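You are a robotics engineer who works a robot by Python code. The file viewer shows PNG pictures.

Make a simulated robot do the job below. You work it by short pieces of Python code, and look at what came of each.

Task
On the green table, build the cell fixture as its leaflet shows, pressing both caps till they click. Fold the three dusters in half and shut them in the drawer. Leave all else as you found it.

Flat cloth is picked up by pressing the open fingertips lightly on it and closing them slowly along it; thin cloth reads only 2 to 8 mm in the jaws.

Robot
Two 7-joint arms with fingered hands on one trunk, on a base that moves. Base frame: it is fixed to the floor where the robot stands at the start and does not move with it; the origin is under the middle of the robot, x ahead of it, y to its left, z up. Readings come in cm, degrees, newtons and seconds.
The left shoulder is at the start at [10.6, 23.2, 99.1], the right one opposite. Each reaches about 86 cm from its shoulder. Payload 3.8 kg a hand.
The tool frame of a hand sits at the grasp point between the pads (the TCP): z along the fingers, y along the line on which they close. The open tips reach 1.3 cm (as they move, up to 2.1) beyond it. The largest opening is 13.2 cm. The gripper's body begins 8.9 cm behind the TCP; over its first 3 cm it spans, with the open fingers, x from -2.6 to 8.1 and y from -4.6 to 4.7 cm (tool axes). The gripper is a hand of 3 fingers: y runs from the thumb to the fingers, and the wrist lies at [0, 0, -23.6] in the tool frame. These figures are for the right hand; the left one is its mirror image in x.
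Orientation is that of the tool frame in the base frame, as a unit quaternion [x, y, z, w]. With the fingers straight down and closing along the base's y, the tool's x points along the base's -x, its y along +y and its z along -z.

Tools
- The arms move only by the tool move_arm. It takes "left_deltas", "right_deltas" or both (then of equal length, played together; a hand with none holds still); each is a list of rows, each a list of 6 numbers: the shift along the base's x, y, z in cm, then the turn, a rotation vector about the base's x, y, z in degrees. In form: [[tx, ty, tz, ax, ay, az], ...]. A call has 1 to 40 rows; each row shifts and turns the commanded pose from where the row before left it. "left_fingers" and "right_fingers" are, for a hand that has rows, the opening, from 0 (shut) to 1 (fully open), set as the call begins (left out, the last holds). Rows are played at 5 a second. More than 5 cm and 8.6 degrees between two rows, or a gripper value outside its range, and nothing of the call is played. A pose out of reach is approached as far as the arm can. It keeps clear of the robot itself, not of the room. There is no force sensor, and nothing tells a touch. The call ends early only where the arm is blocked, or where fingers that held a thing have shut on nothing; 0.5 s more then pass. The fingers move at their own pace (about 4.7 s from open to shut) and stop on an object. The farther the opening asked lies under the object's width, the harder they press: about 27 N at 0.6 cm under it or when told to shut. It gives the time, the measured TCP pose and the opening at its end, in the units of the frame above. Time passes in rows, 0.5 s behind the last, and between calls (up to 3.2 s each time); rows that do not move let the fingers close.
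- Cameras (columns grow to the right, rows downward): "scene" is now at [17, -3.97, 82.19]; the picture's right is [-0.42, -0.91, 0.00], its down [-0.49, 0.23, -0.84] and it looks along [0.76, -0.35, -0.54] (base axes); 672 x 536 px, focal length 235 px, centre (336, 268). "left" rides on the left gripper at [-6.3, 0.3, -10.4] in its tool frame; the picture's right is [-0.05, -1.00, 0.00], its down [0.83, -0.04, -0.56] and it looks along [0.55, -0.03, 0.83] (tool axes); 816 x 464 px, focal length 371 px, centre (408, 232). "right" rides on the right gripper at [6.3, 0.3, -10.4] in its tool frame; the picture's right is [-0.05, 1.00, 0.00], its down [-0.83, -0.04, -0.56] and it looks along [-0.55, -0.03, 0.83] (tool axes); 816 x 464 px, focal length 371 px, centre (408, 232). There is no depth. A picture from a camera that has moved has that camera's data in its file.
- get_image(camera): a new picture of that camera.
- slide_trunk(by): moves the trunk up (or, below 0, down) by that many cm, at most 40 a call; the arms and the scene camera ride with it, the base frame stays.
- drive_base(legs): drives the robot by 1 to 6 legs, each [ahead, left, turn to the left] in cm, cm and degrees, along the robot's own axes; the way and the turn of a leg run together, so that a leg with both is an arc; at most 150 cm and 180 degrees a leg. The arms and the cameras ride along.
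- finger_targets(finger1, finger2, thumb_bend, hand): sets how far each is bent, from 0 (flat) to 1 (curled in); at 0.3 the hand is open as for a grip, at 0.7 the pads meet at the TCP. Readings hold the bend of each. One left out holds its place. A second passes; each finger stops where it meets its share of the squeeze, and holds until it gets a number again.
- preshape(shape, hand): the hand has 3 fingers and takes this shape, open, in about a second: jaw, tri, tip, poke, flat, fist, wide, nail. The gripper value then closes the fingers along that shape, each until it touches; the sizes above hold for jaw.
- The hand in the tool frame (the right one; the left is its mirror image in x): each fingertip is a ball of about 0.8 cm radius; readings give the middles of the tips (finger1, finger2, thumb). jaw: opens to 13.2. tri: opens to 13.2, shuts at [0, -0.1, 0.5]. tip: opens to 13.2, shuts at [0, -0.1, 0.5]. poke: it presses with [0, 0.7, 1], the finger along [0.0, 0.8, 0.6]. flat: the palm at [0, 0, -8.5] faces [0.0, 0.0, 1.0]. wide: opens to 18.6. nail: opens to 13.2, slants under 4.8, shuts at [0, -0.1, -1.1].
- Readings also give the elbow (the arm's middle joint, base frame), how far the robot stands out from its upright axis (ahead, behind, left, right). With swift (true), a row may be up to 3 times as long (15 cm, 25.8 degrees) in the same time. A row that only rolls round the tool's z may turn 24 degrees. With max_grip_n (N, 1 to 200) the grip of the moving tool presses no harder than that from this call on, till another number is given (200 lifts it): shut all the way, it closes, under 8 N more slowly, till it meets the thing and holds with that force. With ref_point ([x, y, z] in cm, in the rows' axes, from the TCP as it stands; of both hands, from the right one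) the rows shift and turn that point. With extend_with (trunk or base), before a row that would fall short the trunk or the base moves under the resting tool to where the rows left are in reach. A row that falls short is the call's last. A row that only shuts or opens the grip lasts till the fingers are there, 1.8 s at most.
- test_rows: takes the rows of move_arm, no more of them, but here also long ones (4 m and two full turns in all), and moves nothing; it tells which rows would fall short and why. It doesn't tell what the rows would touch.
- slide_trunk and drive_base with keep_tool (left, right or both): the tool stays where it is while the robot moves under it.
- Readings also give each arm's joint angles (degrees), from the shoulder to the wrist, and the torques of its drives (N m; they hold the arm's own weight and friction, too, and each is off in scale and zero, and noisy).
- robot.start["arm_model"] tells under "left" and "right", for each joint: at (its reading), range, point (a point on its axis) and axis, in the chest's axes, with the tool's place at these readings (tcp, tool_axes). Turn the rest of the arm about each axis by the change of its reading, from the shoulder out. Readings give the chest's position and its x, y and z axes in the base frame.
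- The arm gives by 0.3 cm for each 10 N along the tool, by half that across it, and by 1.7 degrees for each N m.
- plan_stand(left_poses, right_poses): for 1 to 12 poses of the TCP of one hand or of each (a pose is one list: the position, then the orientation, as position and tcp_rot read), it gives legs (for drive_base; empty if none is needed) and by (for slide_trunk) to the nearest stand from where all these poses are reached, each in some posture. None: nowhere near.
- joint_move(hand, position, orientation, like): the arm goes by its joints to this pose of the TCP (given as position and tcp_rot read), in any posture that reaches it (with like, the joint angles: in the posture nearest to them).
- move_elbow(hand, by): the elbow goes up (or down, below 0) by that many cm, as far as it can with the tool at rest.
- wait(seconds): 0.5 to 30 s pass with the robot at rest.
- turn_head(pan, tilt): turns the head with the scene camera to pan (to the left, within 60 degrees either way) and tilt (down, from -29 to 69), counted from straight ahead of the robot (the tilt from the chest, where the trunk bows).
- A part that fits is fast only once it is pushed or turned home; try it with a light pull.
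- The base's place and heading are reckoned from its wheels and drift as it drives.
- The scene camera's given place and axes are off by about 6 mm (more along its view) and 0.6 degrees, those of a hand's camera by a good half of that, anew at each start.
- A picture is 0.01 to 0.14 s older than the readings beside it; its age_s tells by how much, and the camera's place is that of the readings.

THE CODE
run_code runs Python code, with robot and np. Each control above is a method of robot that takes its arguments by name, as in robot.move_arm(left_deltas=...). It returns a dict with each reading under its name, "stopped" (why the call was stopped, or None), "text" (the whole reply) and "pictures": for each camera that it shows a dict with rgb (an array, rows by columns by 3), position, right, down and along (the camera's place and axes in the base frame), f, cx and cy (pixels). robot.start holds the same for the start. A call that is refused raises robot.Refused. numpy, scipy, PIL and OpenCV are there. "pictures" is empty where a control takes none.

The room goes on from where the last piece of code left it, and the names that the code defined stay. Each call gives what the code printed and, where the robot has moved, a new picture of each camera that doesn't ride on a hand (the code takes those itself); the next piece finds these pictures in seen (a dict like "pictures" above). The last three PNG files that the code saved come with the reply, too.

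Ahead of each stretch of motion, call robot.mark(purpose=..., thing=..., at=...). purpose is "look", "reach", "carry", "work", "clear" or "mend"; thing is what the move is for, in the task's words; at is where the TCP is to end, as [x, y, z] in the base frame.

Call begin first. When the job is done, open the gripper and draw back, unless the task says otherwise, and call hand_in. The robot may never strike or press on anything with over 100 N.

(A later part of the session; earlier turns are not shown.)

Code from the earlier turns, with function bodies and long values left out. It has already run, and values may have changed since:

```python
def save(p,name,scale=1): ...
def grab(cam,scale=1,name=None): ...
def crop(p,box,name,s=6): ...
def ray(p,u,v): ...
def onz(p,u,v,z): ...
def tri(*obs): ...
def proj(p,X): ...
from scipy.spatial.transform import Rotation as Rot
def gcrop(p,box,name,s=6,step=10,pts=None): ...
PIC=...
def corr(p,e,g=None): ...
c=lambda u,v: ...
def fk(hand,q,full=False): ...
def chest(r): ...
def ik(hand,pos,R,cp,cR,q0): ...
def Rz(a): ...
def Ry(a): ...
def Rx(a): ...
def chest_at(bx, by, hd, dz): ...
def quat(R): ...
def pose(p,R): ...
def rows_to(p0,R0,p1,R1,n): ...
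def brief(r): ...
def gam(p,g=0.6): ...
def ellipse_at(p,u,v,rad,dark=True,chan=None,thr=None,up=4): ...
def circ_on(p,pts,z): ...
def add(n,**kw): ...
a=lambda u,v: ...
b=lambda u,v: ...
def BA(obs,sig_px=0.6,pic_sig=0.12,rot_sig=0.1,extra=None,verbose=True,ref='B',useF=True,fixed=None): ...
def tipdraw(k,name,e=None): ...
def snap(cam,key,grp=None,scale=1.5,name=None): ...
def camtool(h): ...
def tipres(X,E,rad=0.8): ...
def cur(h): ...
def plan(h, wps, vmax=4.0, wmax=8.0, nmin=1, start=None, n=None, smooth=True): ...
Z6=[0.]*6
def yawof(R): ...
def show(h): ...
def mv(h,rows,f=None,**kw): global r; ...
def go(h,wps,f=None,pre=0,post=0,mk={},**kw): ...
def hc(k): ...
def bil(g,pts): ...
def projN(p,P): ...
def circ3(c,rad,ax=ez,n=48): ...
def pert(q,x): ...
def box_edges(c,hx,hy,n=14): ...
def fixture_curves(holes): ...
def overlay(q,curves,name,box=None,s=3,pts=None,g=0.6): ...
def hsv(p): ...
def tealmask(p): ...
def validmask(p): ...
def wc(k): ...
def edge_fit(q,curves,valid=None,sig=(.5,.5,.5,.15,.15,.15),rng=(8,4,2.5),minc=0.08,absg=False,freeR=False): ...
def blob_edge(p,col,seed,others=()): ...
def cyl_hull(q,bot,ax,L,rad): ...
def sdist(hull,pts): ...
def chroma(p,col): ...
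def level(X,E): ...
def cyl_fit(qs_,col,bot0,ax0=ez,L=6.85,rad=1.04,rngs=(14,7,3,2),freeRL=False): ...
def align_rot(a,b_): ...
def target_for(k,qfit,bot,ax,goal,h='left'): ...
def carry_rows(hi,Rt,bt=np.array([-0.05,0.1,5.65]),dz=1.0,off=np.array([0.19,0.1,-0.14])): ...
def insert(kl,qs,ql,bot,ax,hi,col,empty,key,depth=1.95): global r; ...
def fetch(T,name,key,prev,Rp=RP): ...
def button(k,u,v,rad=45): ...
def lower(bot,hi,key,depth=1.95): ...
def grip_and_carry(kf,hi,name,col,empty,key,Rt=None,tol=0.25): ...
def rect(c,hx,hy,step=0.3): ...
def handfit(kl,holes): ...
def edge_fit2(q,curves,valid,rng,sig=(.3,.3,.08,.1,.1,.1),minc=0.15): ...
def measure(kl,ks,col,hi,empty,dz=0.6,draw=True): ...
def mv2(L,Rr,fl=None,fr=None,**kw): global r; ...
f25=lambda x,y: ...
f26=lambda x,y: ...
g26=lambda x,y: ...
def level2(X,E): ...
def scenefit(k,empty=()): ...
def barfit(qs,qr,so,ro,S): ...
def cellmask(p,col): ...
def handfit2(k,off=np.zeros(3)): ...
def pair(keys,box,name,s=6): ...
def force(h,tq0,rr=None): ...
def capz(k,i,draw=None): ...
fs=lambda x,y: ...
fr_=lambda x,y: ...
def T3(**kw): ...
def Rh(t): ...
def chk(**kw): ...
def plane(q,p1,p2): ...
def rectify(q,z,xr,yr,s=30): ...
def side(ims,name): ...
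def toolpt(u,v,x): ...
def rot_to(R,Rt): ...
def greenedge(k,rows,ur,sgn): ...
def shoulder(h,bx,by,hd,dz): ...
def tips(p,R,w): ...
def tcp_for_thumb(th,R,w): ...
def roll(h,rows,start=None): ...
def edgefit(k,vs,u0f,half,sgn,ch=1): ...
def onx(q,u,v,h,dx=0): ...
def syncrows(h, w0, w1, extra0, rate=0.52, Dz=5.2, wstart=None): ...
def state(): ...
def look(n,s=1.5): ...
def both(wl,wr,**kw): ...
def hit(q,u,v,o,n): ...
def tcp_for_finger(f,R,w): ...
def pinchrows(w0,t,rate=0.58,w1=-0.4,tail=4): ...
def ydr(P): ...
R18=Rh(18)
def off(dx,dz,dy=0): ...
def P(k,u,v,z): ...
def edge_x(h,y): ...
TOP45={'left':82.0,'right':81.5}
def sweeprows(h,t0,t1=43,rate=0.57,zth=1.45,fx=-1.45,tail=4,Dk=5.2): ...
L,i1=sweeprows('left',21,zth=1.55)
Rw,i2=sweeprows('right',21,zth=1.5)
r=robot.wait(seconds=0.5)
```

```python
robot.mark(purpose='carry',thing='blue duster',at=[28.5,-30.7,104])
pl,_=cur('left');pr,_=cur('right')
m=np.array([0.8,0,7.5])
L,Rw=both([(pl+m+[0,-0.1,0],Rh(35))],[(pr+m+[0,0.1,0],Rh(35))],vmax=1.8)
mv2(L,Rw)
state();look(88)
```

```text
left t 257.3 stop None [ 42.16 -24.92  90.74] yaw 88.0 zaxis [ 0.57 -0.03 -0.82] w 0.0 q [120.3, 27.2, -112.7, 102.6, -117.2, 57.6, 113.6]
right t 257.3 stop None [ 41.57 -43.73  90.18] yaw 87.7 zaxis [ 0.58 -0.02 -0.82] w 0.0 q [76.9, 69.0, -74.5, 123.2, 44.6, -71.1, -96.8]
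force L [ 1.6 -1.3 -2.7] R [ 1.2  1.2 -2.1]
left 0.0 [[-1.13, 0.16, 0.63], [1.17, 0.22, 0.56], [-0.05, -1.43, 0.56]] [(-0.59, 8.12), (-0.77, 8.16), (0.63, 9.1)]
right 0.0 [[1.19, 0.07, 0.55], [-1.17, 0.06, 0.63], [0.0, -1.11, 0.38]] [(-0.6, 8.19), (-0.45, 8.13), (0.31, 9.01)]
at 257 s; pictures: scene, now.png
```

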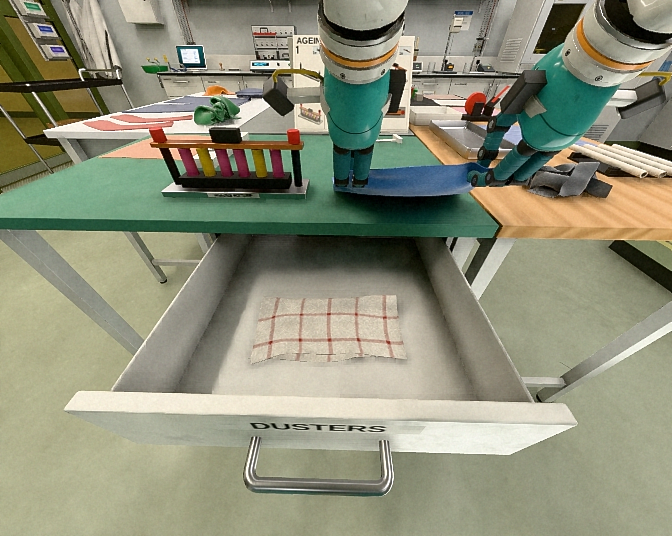

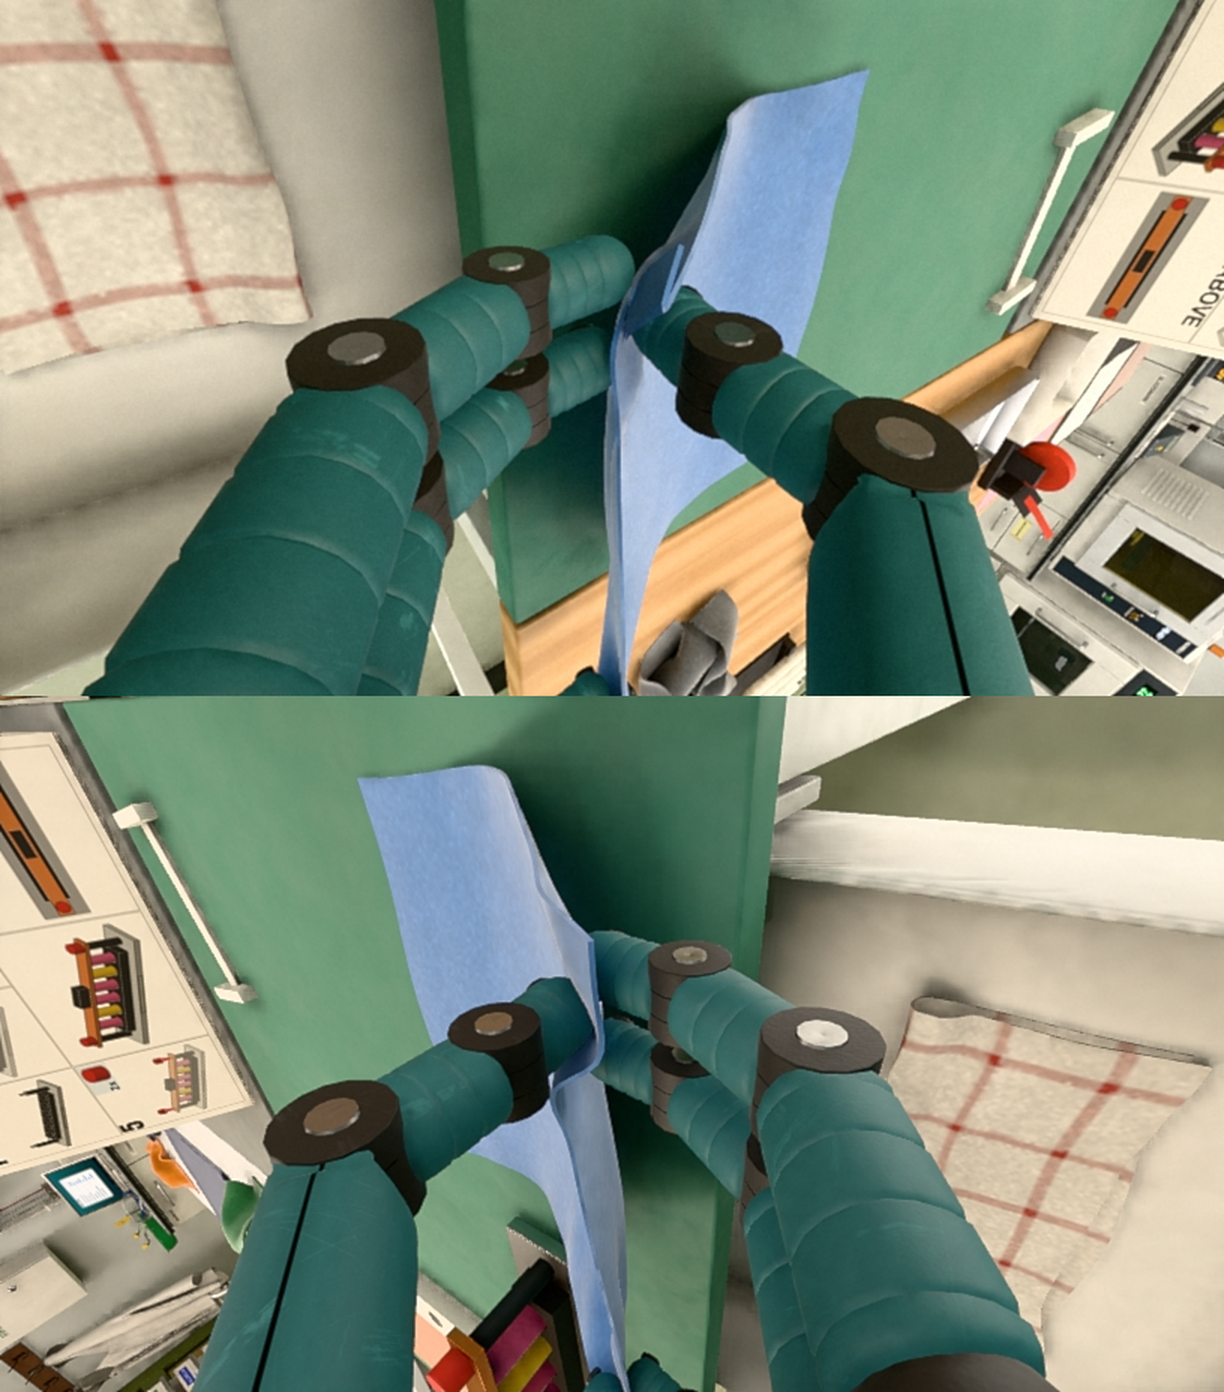

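```python
dl=cur('left')[0]-cur('right')[0];print(dl)
dl=np.array([0.65,18.75,0.5])
W=[([41.2,-43.2,98],Rh(27)),([37.5,-39.5,103.5],Rh(21)),([31.5,-32.8,103.2],R18),([27.5,-30.7,99],R18)]
L,Rw=both([(np.array(p)+dl,R) for p,R in W],[(np.array(p),R) for p,R in W],vmax=2.2)
print(len(L));mv2(L,Rw)
state();look(89);snap('scene','s89',scale=2)
```

```text
[ 0.59 18.81  0.56]
15
left t 260.8 stop None [ 28.16 -11.94  99.57] yaw 87.8 zaxis [ 0.31 -0.01 -0.95] w 0.0 q [132.2, 58.7, -108.0, 135.0, -92.7, 61.6, 100.1]
right t 260.8 stop None [ 27.47 -30.66  99.02] yaw 88.1 zaxis [ 0.31 -0.01 -0.95] w 0.0 q [98.2, 52.9, -69.4, 133.4, 80.1, -92.8, -77.3]
force L [  4.1  -6.2 -13.1] R [ 3.6  5.2 -7.8]
left 0.0 [[-1.13, 0.16, 0.63], [1.17, 0.22, 0.56], [-0.05, -1.43, 0.56]] [(-15.25, 16.93), (-15.42, 16.97), (-13.81, 17.48)]
right 0.0 [[1.22, 0.07, 0.51], [-1.17, 0.06, 0.63], [0.0, -1.11, 0.38]] [(-15.34, 17.01), (-15.22, 16.9), (-14.22, 17.5)]
at 262 s; pictures: scene, now.png, scene.png
```

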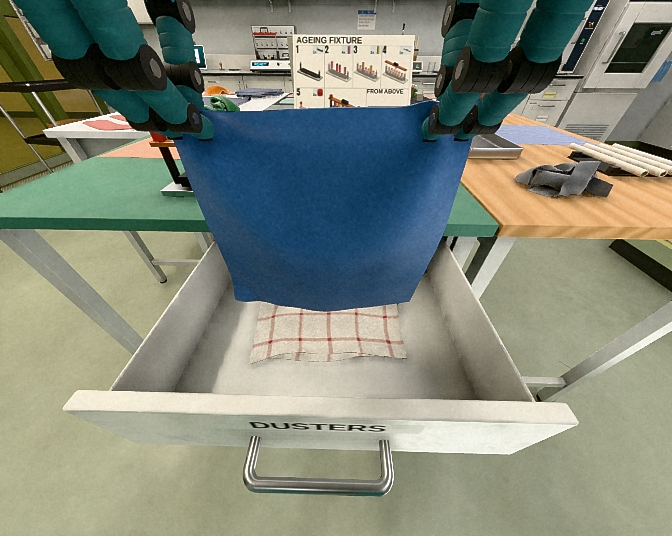

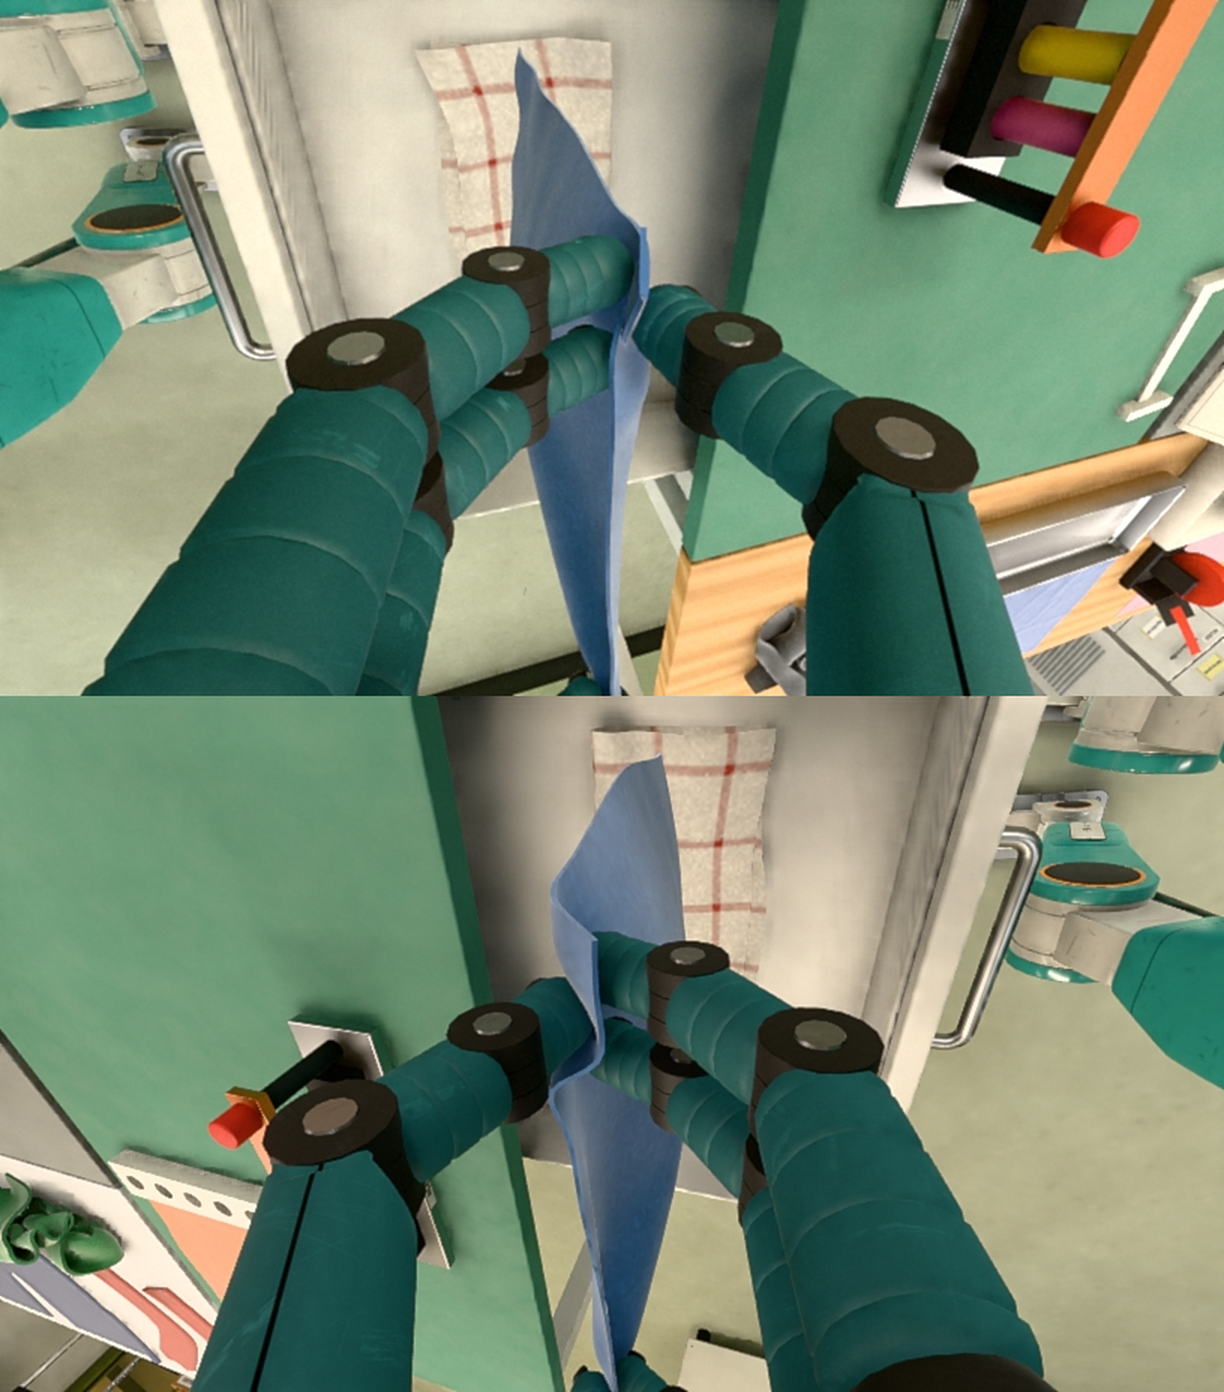

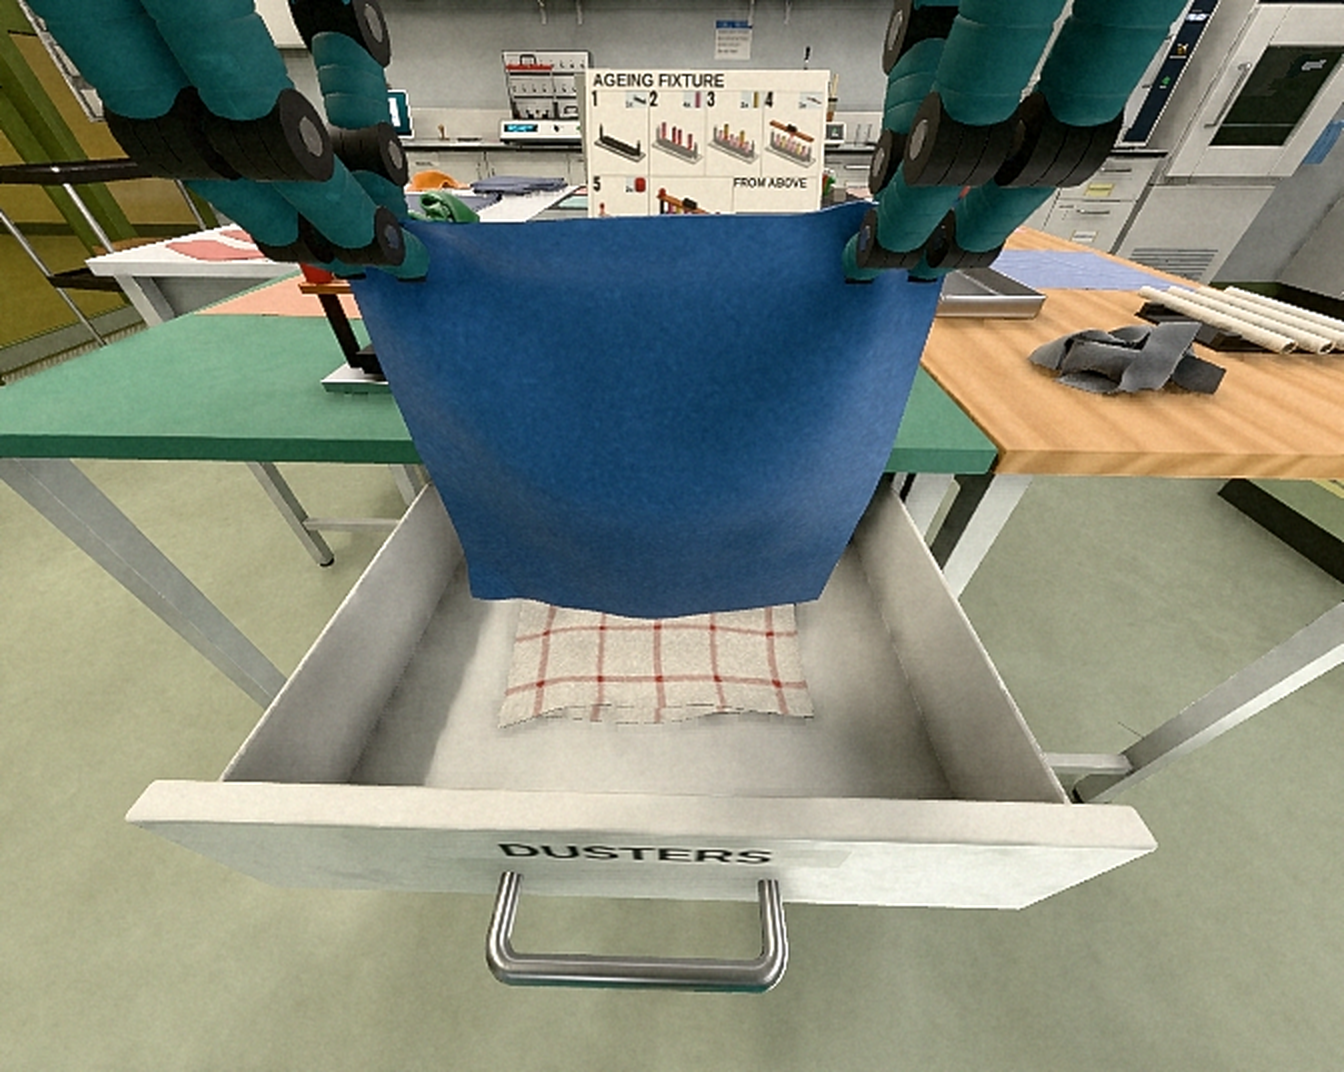

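```python
S=wc('s89');Lq=wc('l89');Rq=wc('r89')
print('bottom L',tri((S,*b(472,598)),(Lq,*a(520,48))))
print('bottom R',tri((S,*b(818,599)),(Rq,*a(660,756-696))))
print('bottom mid',onz(S,*b(650,618),75.5))
print('checked corners',tri((S,*b(500,728)),(Lq,*a(415,47))),tri((S,*b(815,718)),(Rq,*a(776,728-696))))
print('checked fold',onz(Lq,*a(612,42),68.8),onz(Rq,*a(592,731-696),68.8))
p=robot.get_image(camera='scene')['pictures']['scene']
print(np.abs(p['rgb'][280:320,230:420].astype(int)-PIC['s89']['rgb'][280:320,230:420]).mean())
```

```text
bottom L (array([30.66, -8.67, 77.09]), array([0.05, 0.05]))
bottom R (array([ 31.32, -33.35,  76.05]), array([0.24, 0.24]))
bottom mid [ 29.99 -21.18  75.5 ]
checked corners (array([25.74, -9.5 , 67.62]), array([0.17, 0.17])) (array([ 25.83, -33.53,  68.49]), array([0.03, 0.03]))
checked fold [38.21 -9.23 68.8 ] [ 37.83 -34.04  68.8 ]
15.414429824561404
at 262 s; pictures: none, as the robot has not moved
```

```python
look(90);snap('scene','s90',scale=2)
```

```text
at 262 s; pictures: now.png, scene.png
```

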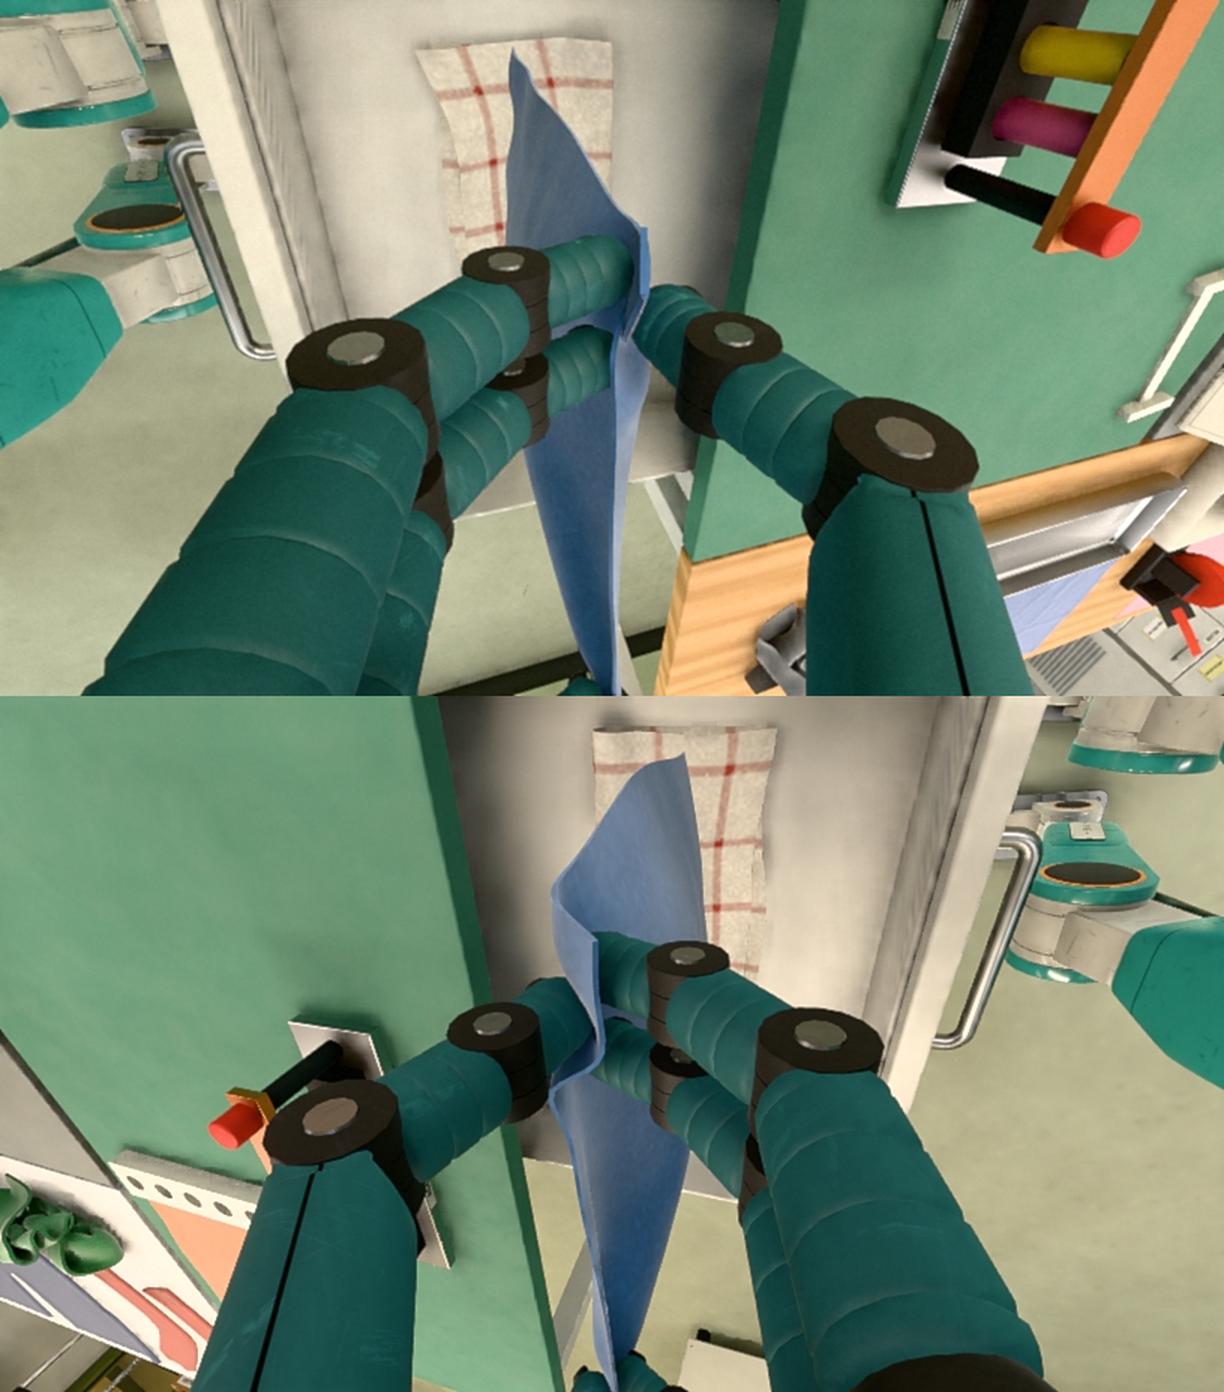

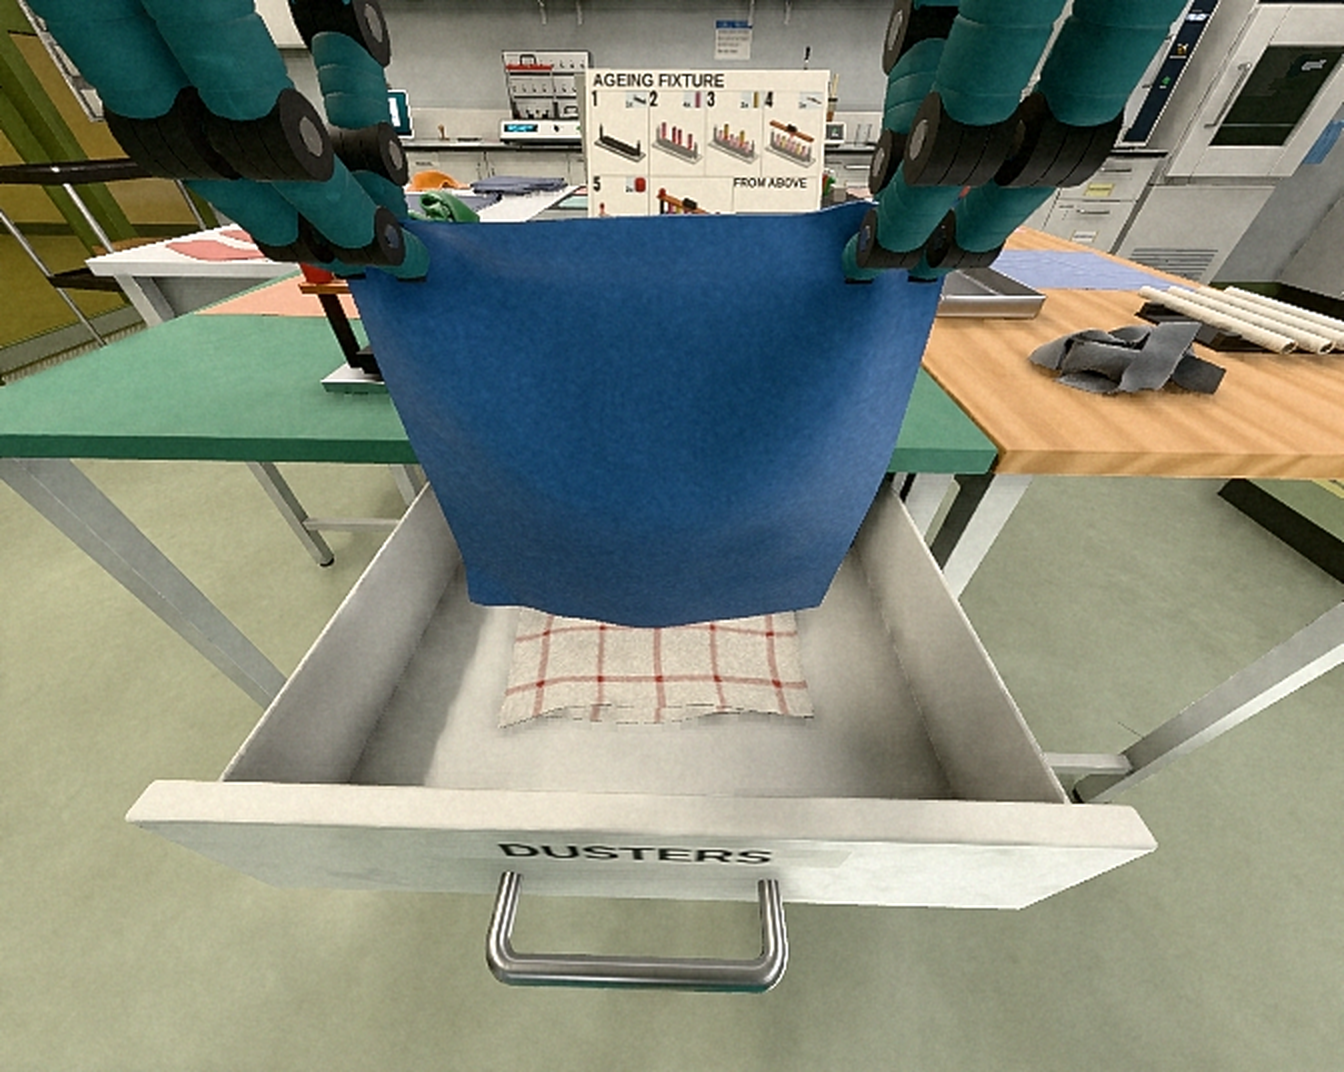

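```python
robot.mark(purpose='work',thing='blue duster',at=[37.6,-31.2,79.9])
pl,_=cur('left');pr,_=cur('right')
D1=[off(-2.2,-3.5,-0.15),off(-3.0,-6.3,-0.25),off(-1.9,-8.6,-0.25),off(4.0,-14.2,-0.25),off(10.1,-19.1,-0.25)]
L,Rw=both([(pl+d+[0,0,-0.3*min(1,(i+1)/2)],R18) for i,d in enumerate(D1)],[(pr+d,R18) for d in D1],vmax=1.8)
print(len(L));mv2(L,Rw)
look(91);snap('scene','s91',scale=0);gcrop(PIC['s91'],(200,220,470,410),'c1.png',5,10)
```

```text
16
left t 266.0 stop None [ 38.22 -12.56  80.13] yaw 87.9 zaxis [ 0.31 -0.01 -0.95] w 0.0 q [107.8, 41.3, -118.2, 107.0, -114.8, 47.7, 99.9]
right t 266.0 stop None [ 37.66 -31.29  79.93] yaw 87.9 zaxis [ 0.31 -0.01 -0.95] w 0.0 q [81.8, 44.2, -84.8, 106.9, 55.4, -73.5, -91.2]
at 266 s; pictures: scene, now.png, c1.png
```

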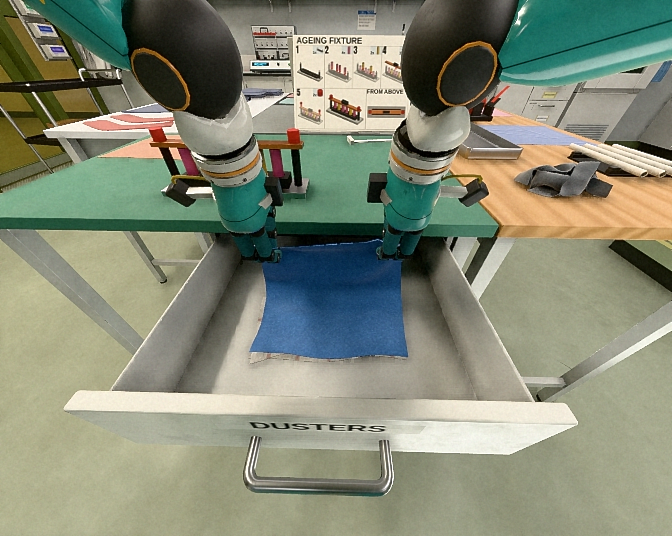

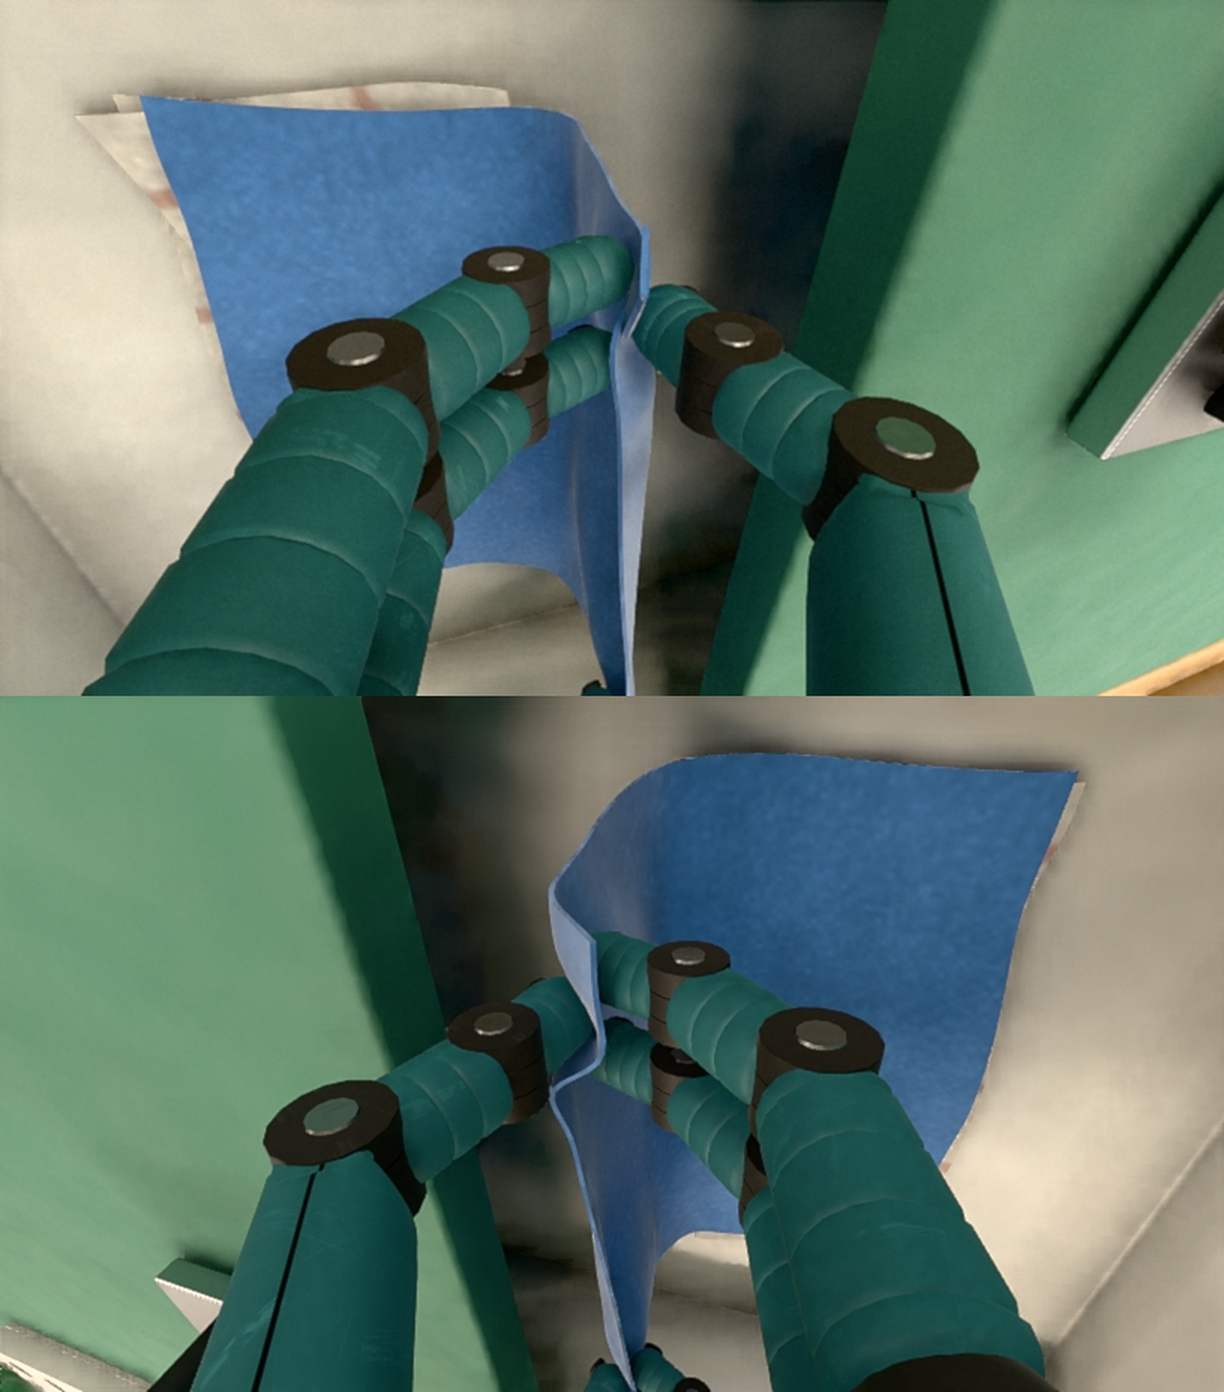

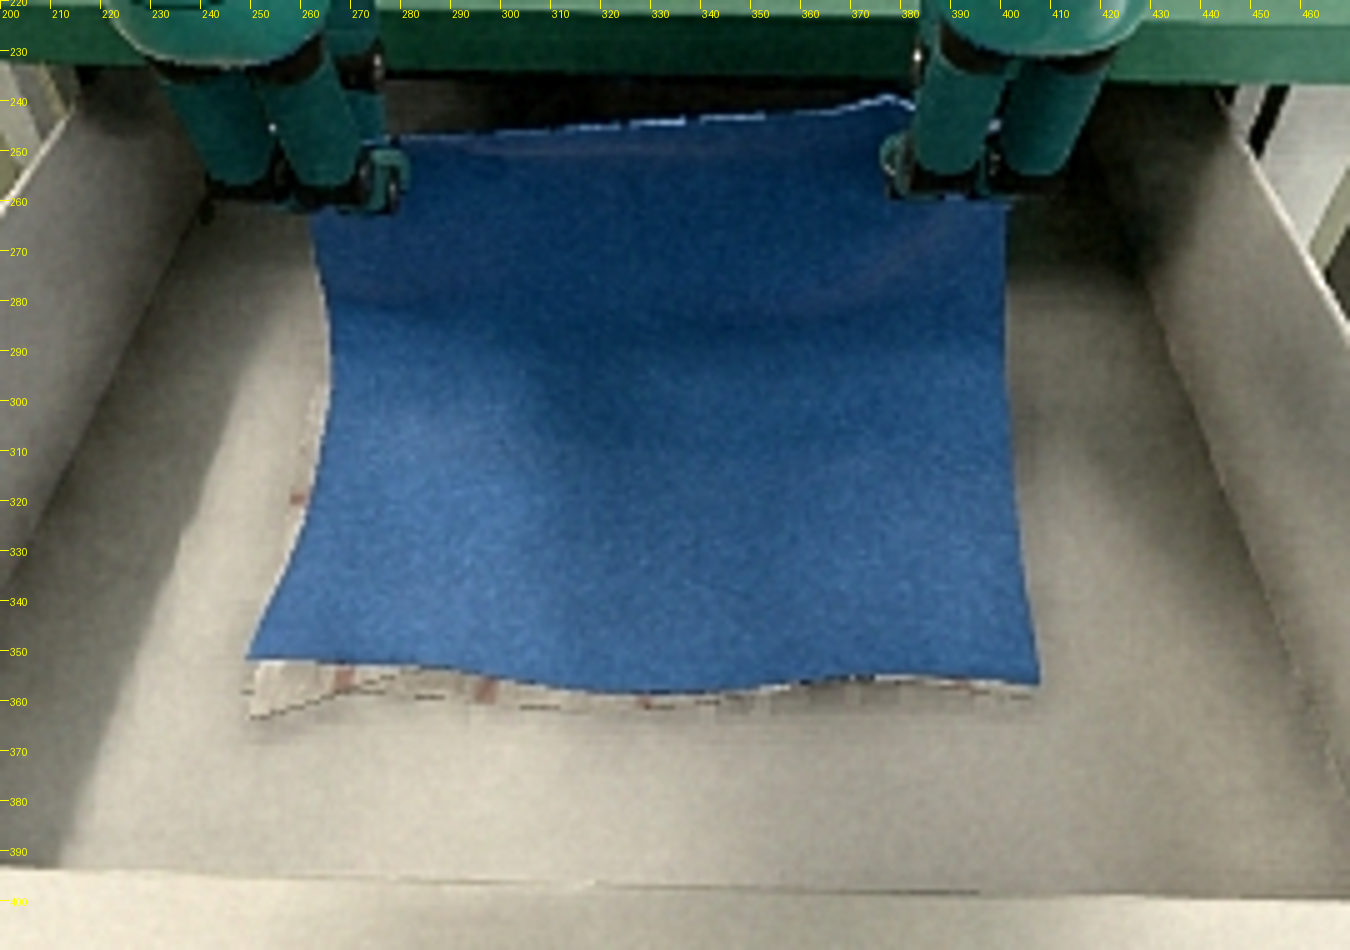

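```python
S=wc('s91');Lq=wc('l91');Rq=wc('r91')
print('L',tri((S,249,351.5),(Lq,*a(140,96))),'R',tri((S,408,357),(Rq,*a(1078,772-696))))
print([onz(S,u,v,68.7).round(2) for u,v in [(268,352.5),(295,355),(330,358.5),(365,356),(390,355.5)]])
print('sides',onz(Lq,*a(230,106),68.7).round(2),onz(Lq,*a(450,110),68.9).round(2),onz(Rq,*a(1000,770-696),68.7).round(2),onz(Rq,*a(800,755-696),69).round(2))
```

```text
L (array([27.54, -9.21, 68.39]), array([0., 0.])) R (array([ 26.23, -33.94,  68.24]), array([0.14, 0.14]))
[array([ 27.15, -12.28,  68.7 ]), array([ 26.68, -16.47,  68.7 ]), array([ 26.02, -21.81,  68.7 ]), array([ 26.33, -27.14,  68.7 ]), array([ 26.35, -30.97,  68.7 ])]
sides [29.85 -9.54 68.7 ] [36.28 -9.93 68.9 ] [ 28.35 -34.28  68.7 ] [ 34.25 -35.02  69.  ]
at 266 s; pictures: none, as the robot has not moved
```

```python
robot.mark(purpose='work',thing='blue duster',at=[28.4,-31.15,70.7])
wl=[([35.0,-12.5,78.6],R18),([32.1,-12.45,75.9],R18),([30.1,-12.4,73.0],R18),([29.4,-12.4,71.15],R18)]
wr=[([34.3,-31.25,78.4],R18),([31.2,-31.2,75.6],R18),([29.1,-31.15,72.6],R18),([28.4,-31.15,70.65],R18)]
L,Rw=both(wl,wr,vmax=1.7)
print(len(L));mv2(L,Rw)
look(92);snap('scene','s92',scale=0);gcrop(PIC['s92'],(200,250,470,410),'c1.png',5,10)
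```

```text
10
left t 268.6 stop None [ 29.43 -12.42  71.19] yaw 87.9 zaxis [ 0.31 -0.01 -0.95] w 0.0 q [94.6, 35.9, -120.2, 113.4, -137.7, 55.0, 120.3]
right t 268.6 stop None [ 28.35 -31.16  70.61] yaw 87.8 zaxis [ 0.3  -0.01 -0.95] w 0.0 q [70.4, 40.2, -92.5, 113.0, 38.1, -74.2, -77.9]
at 269 s; pictures: scene, now.png, c1.png
```

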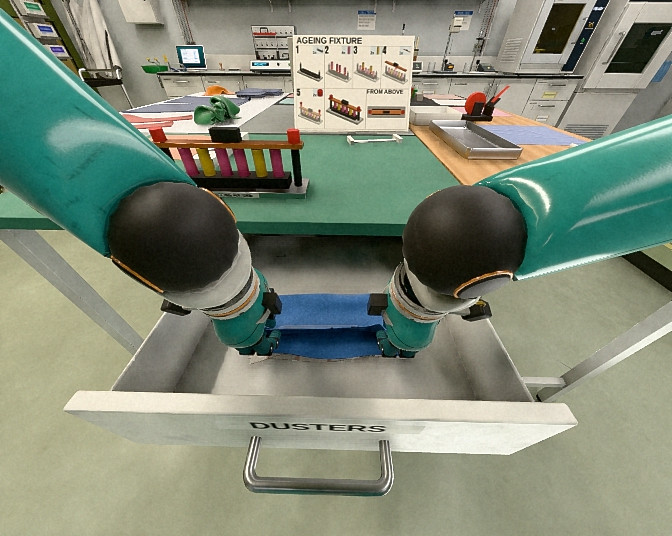

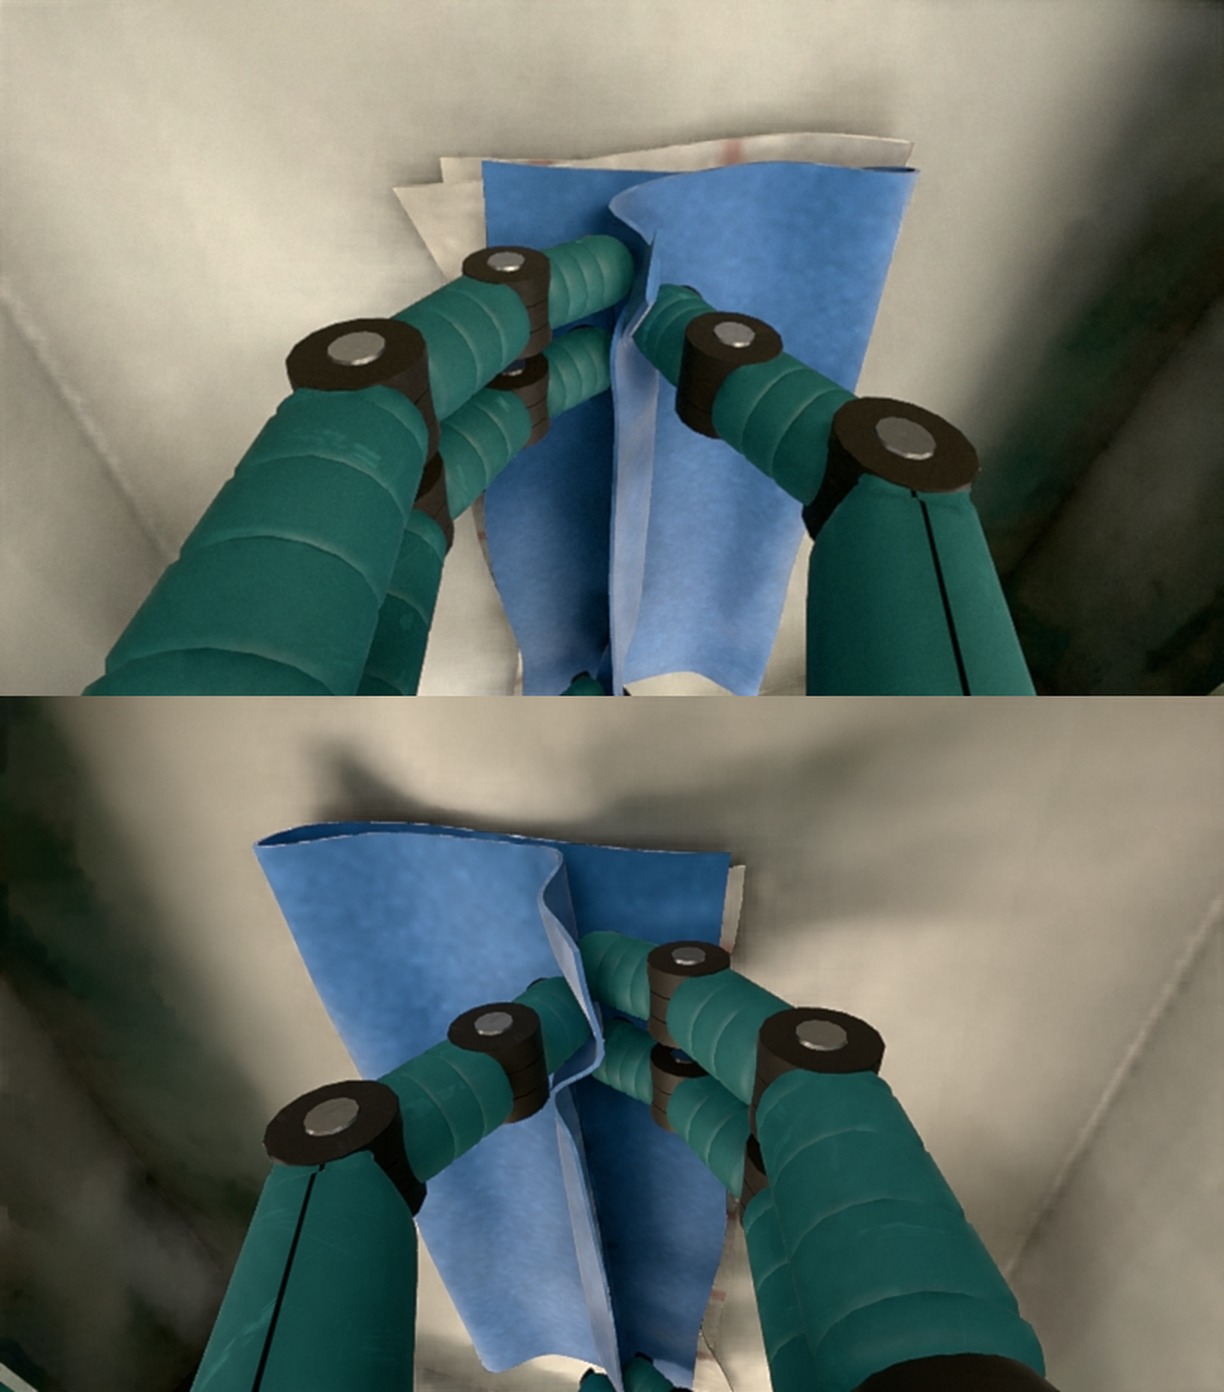

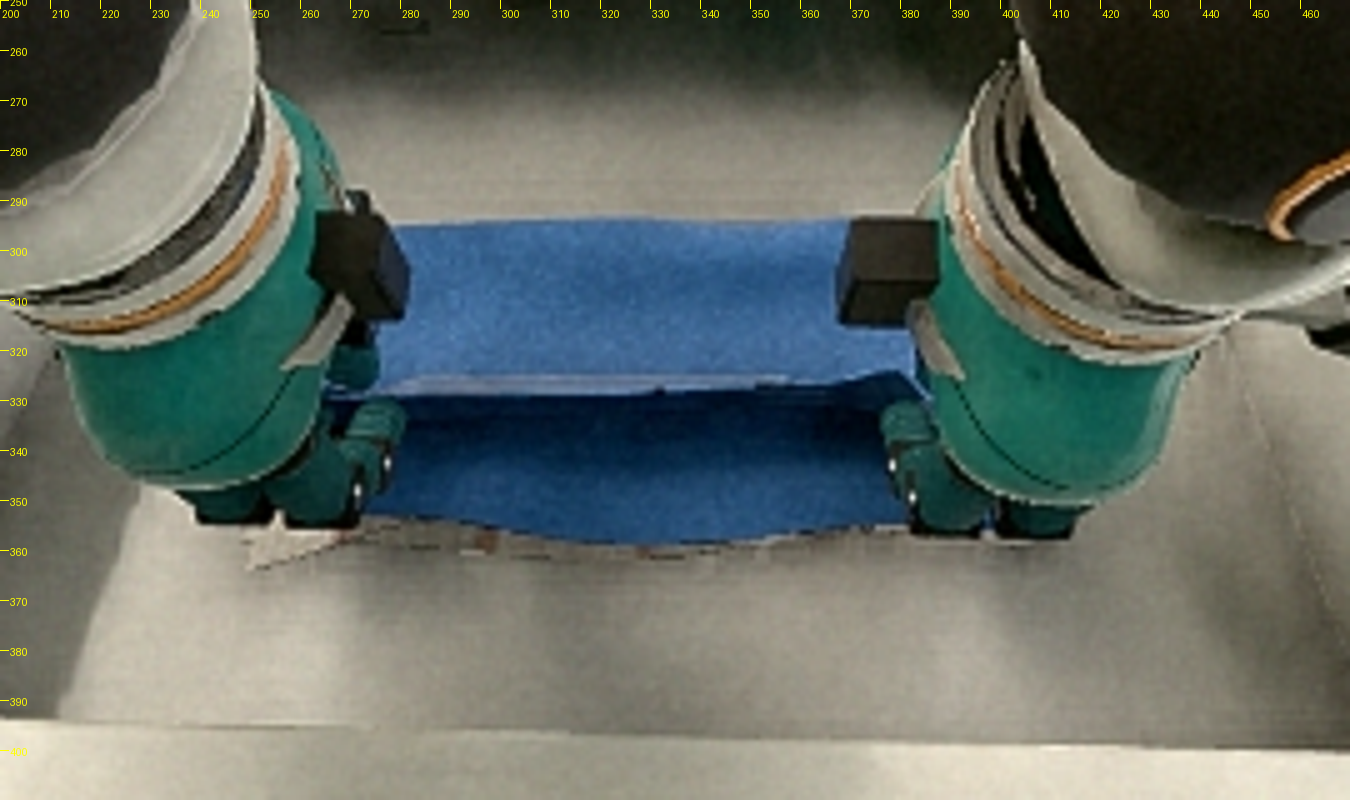

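```python
robot.mark(purpose='clear',thing='blue duster',at=[29.3,-31.2,82.8])
def release():
    pl,_=cur('left');pr,_=cur('right')
    L1,R1=both([(pl+off(-3.0,0.15),Rh(9))],[(pr+off(-2.9,0.2),Rh(9))],vmax=0.45)
    sl=roll('left',L1)[-1];sr=roll('right',R1)[-1]
    L2=plan('left',[(sl[0]+off(-0.3,3),Rh(9)),(sl[0]+off(3.5,12),Rh(8))],start=sl,vmax=2.6,n=6)
    R2=plan('right',[(sr[0]+off(-0.2,3),Rh(9)),(sr[0]+off(3.5,12),Rh(8))],start=sr,vmax=2.6,n=6)
    mv2([Z6]+L1+L2,[Z6]+R1+R2,0.3,0.3)
release()
look(93);snap('scene','s93',scale=0);gcrop(PIC['s93'],(200,250,470,410),'c1.png',5,10)
```

```text
left t 272.7 stop None [ 29.91 -12.38  83.25] yaw 88.0 zaxis [ 0.14 -0.01 -0.99] w 3.9 q [112.7, 45.6, -116.7, 119.1, -102.8, 50.3, 98.2]
right t 272.7 stop None [ 29.   -31.09  82.84] yaw 87.5 zaxis [ 0.14 -0.   -0.99] w 4.13 q [82.5, 47.6, -81.7, 119.7, 66.3, -80.0, -86.1]
at 273 s; pictures: scene, now.png, c1.png
```

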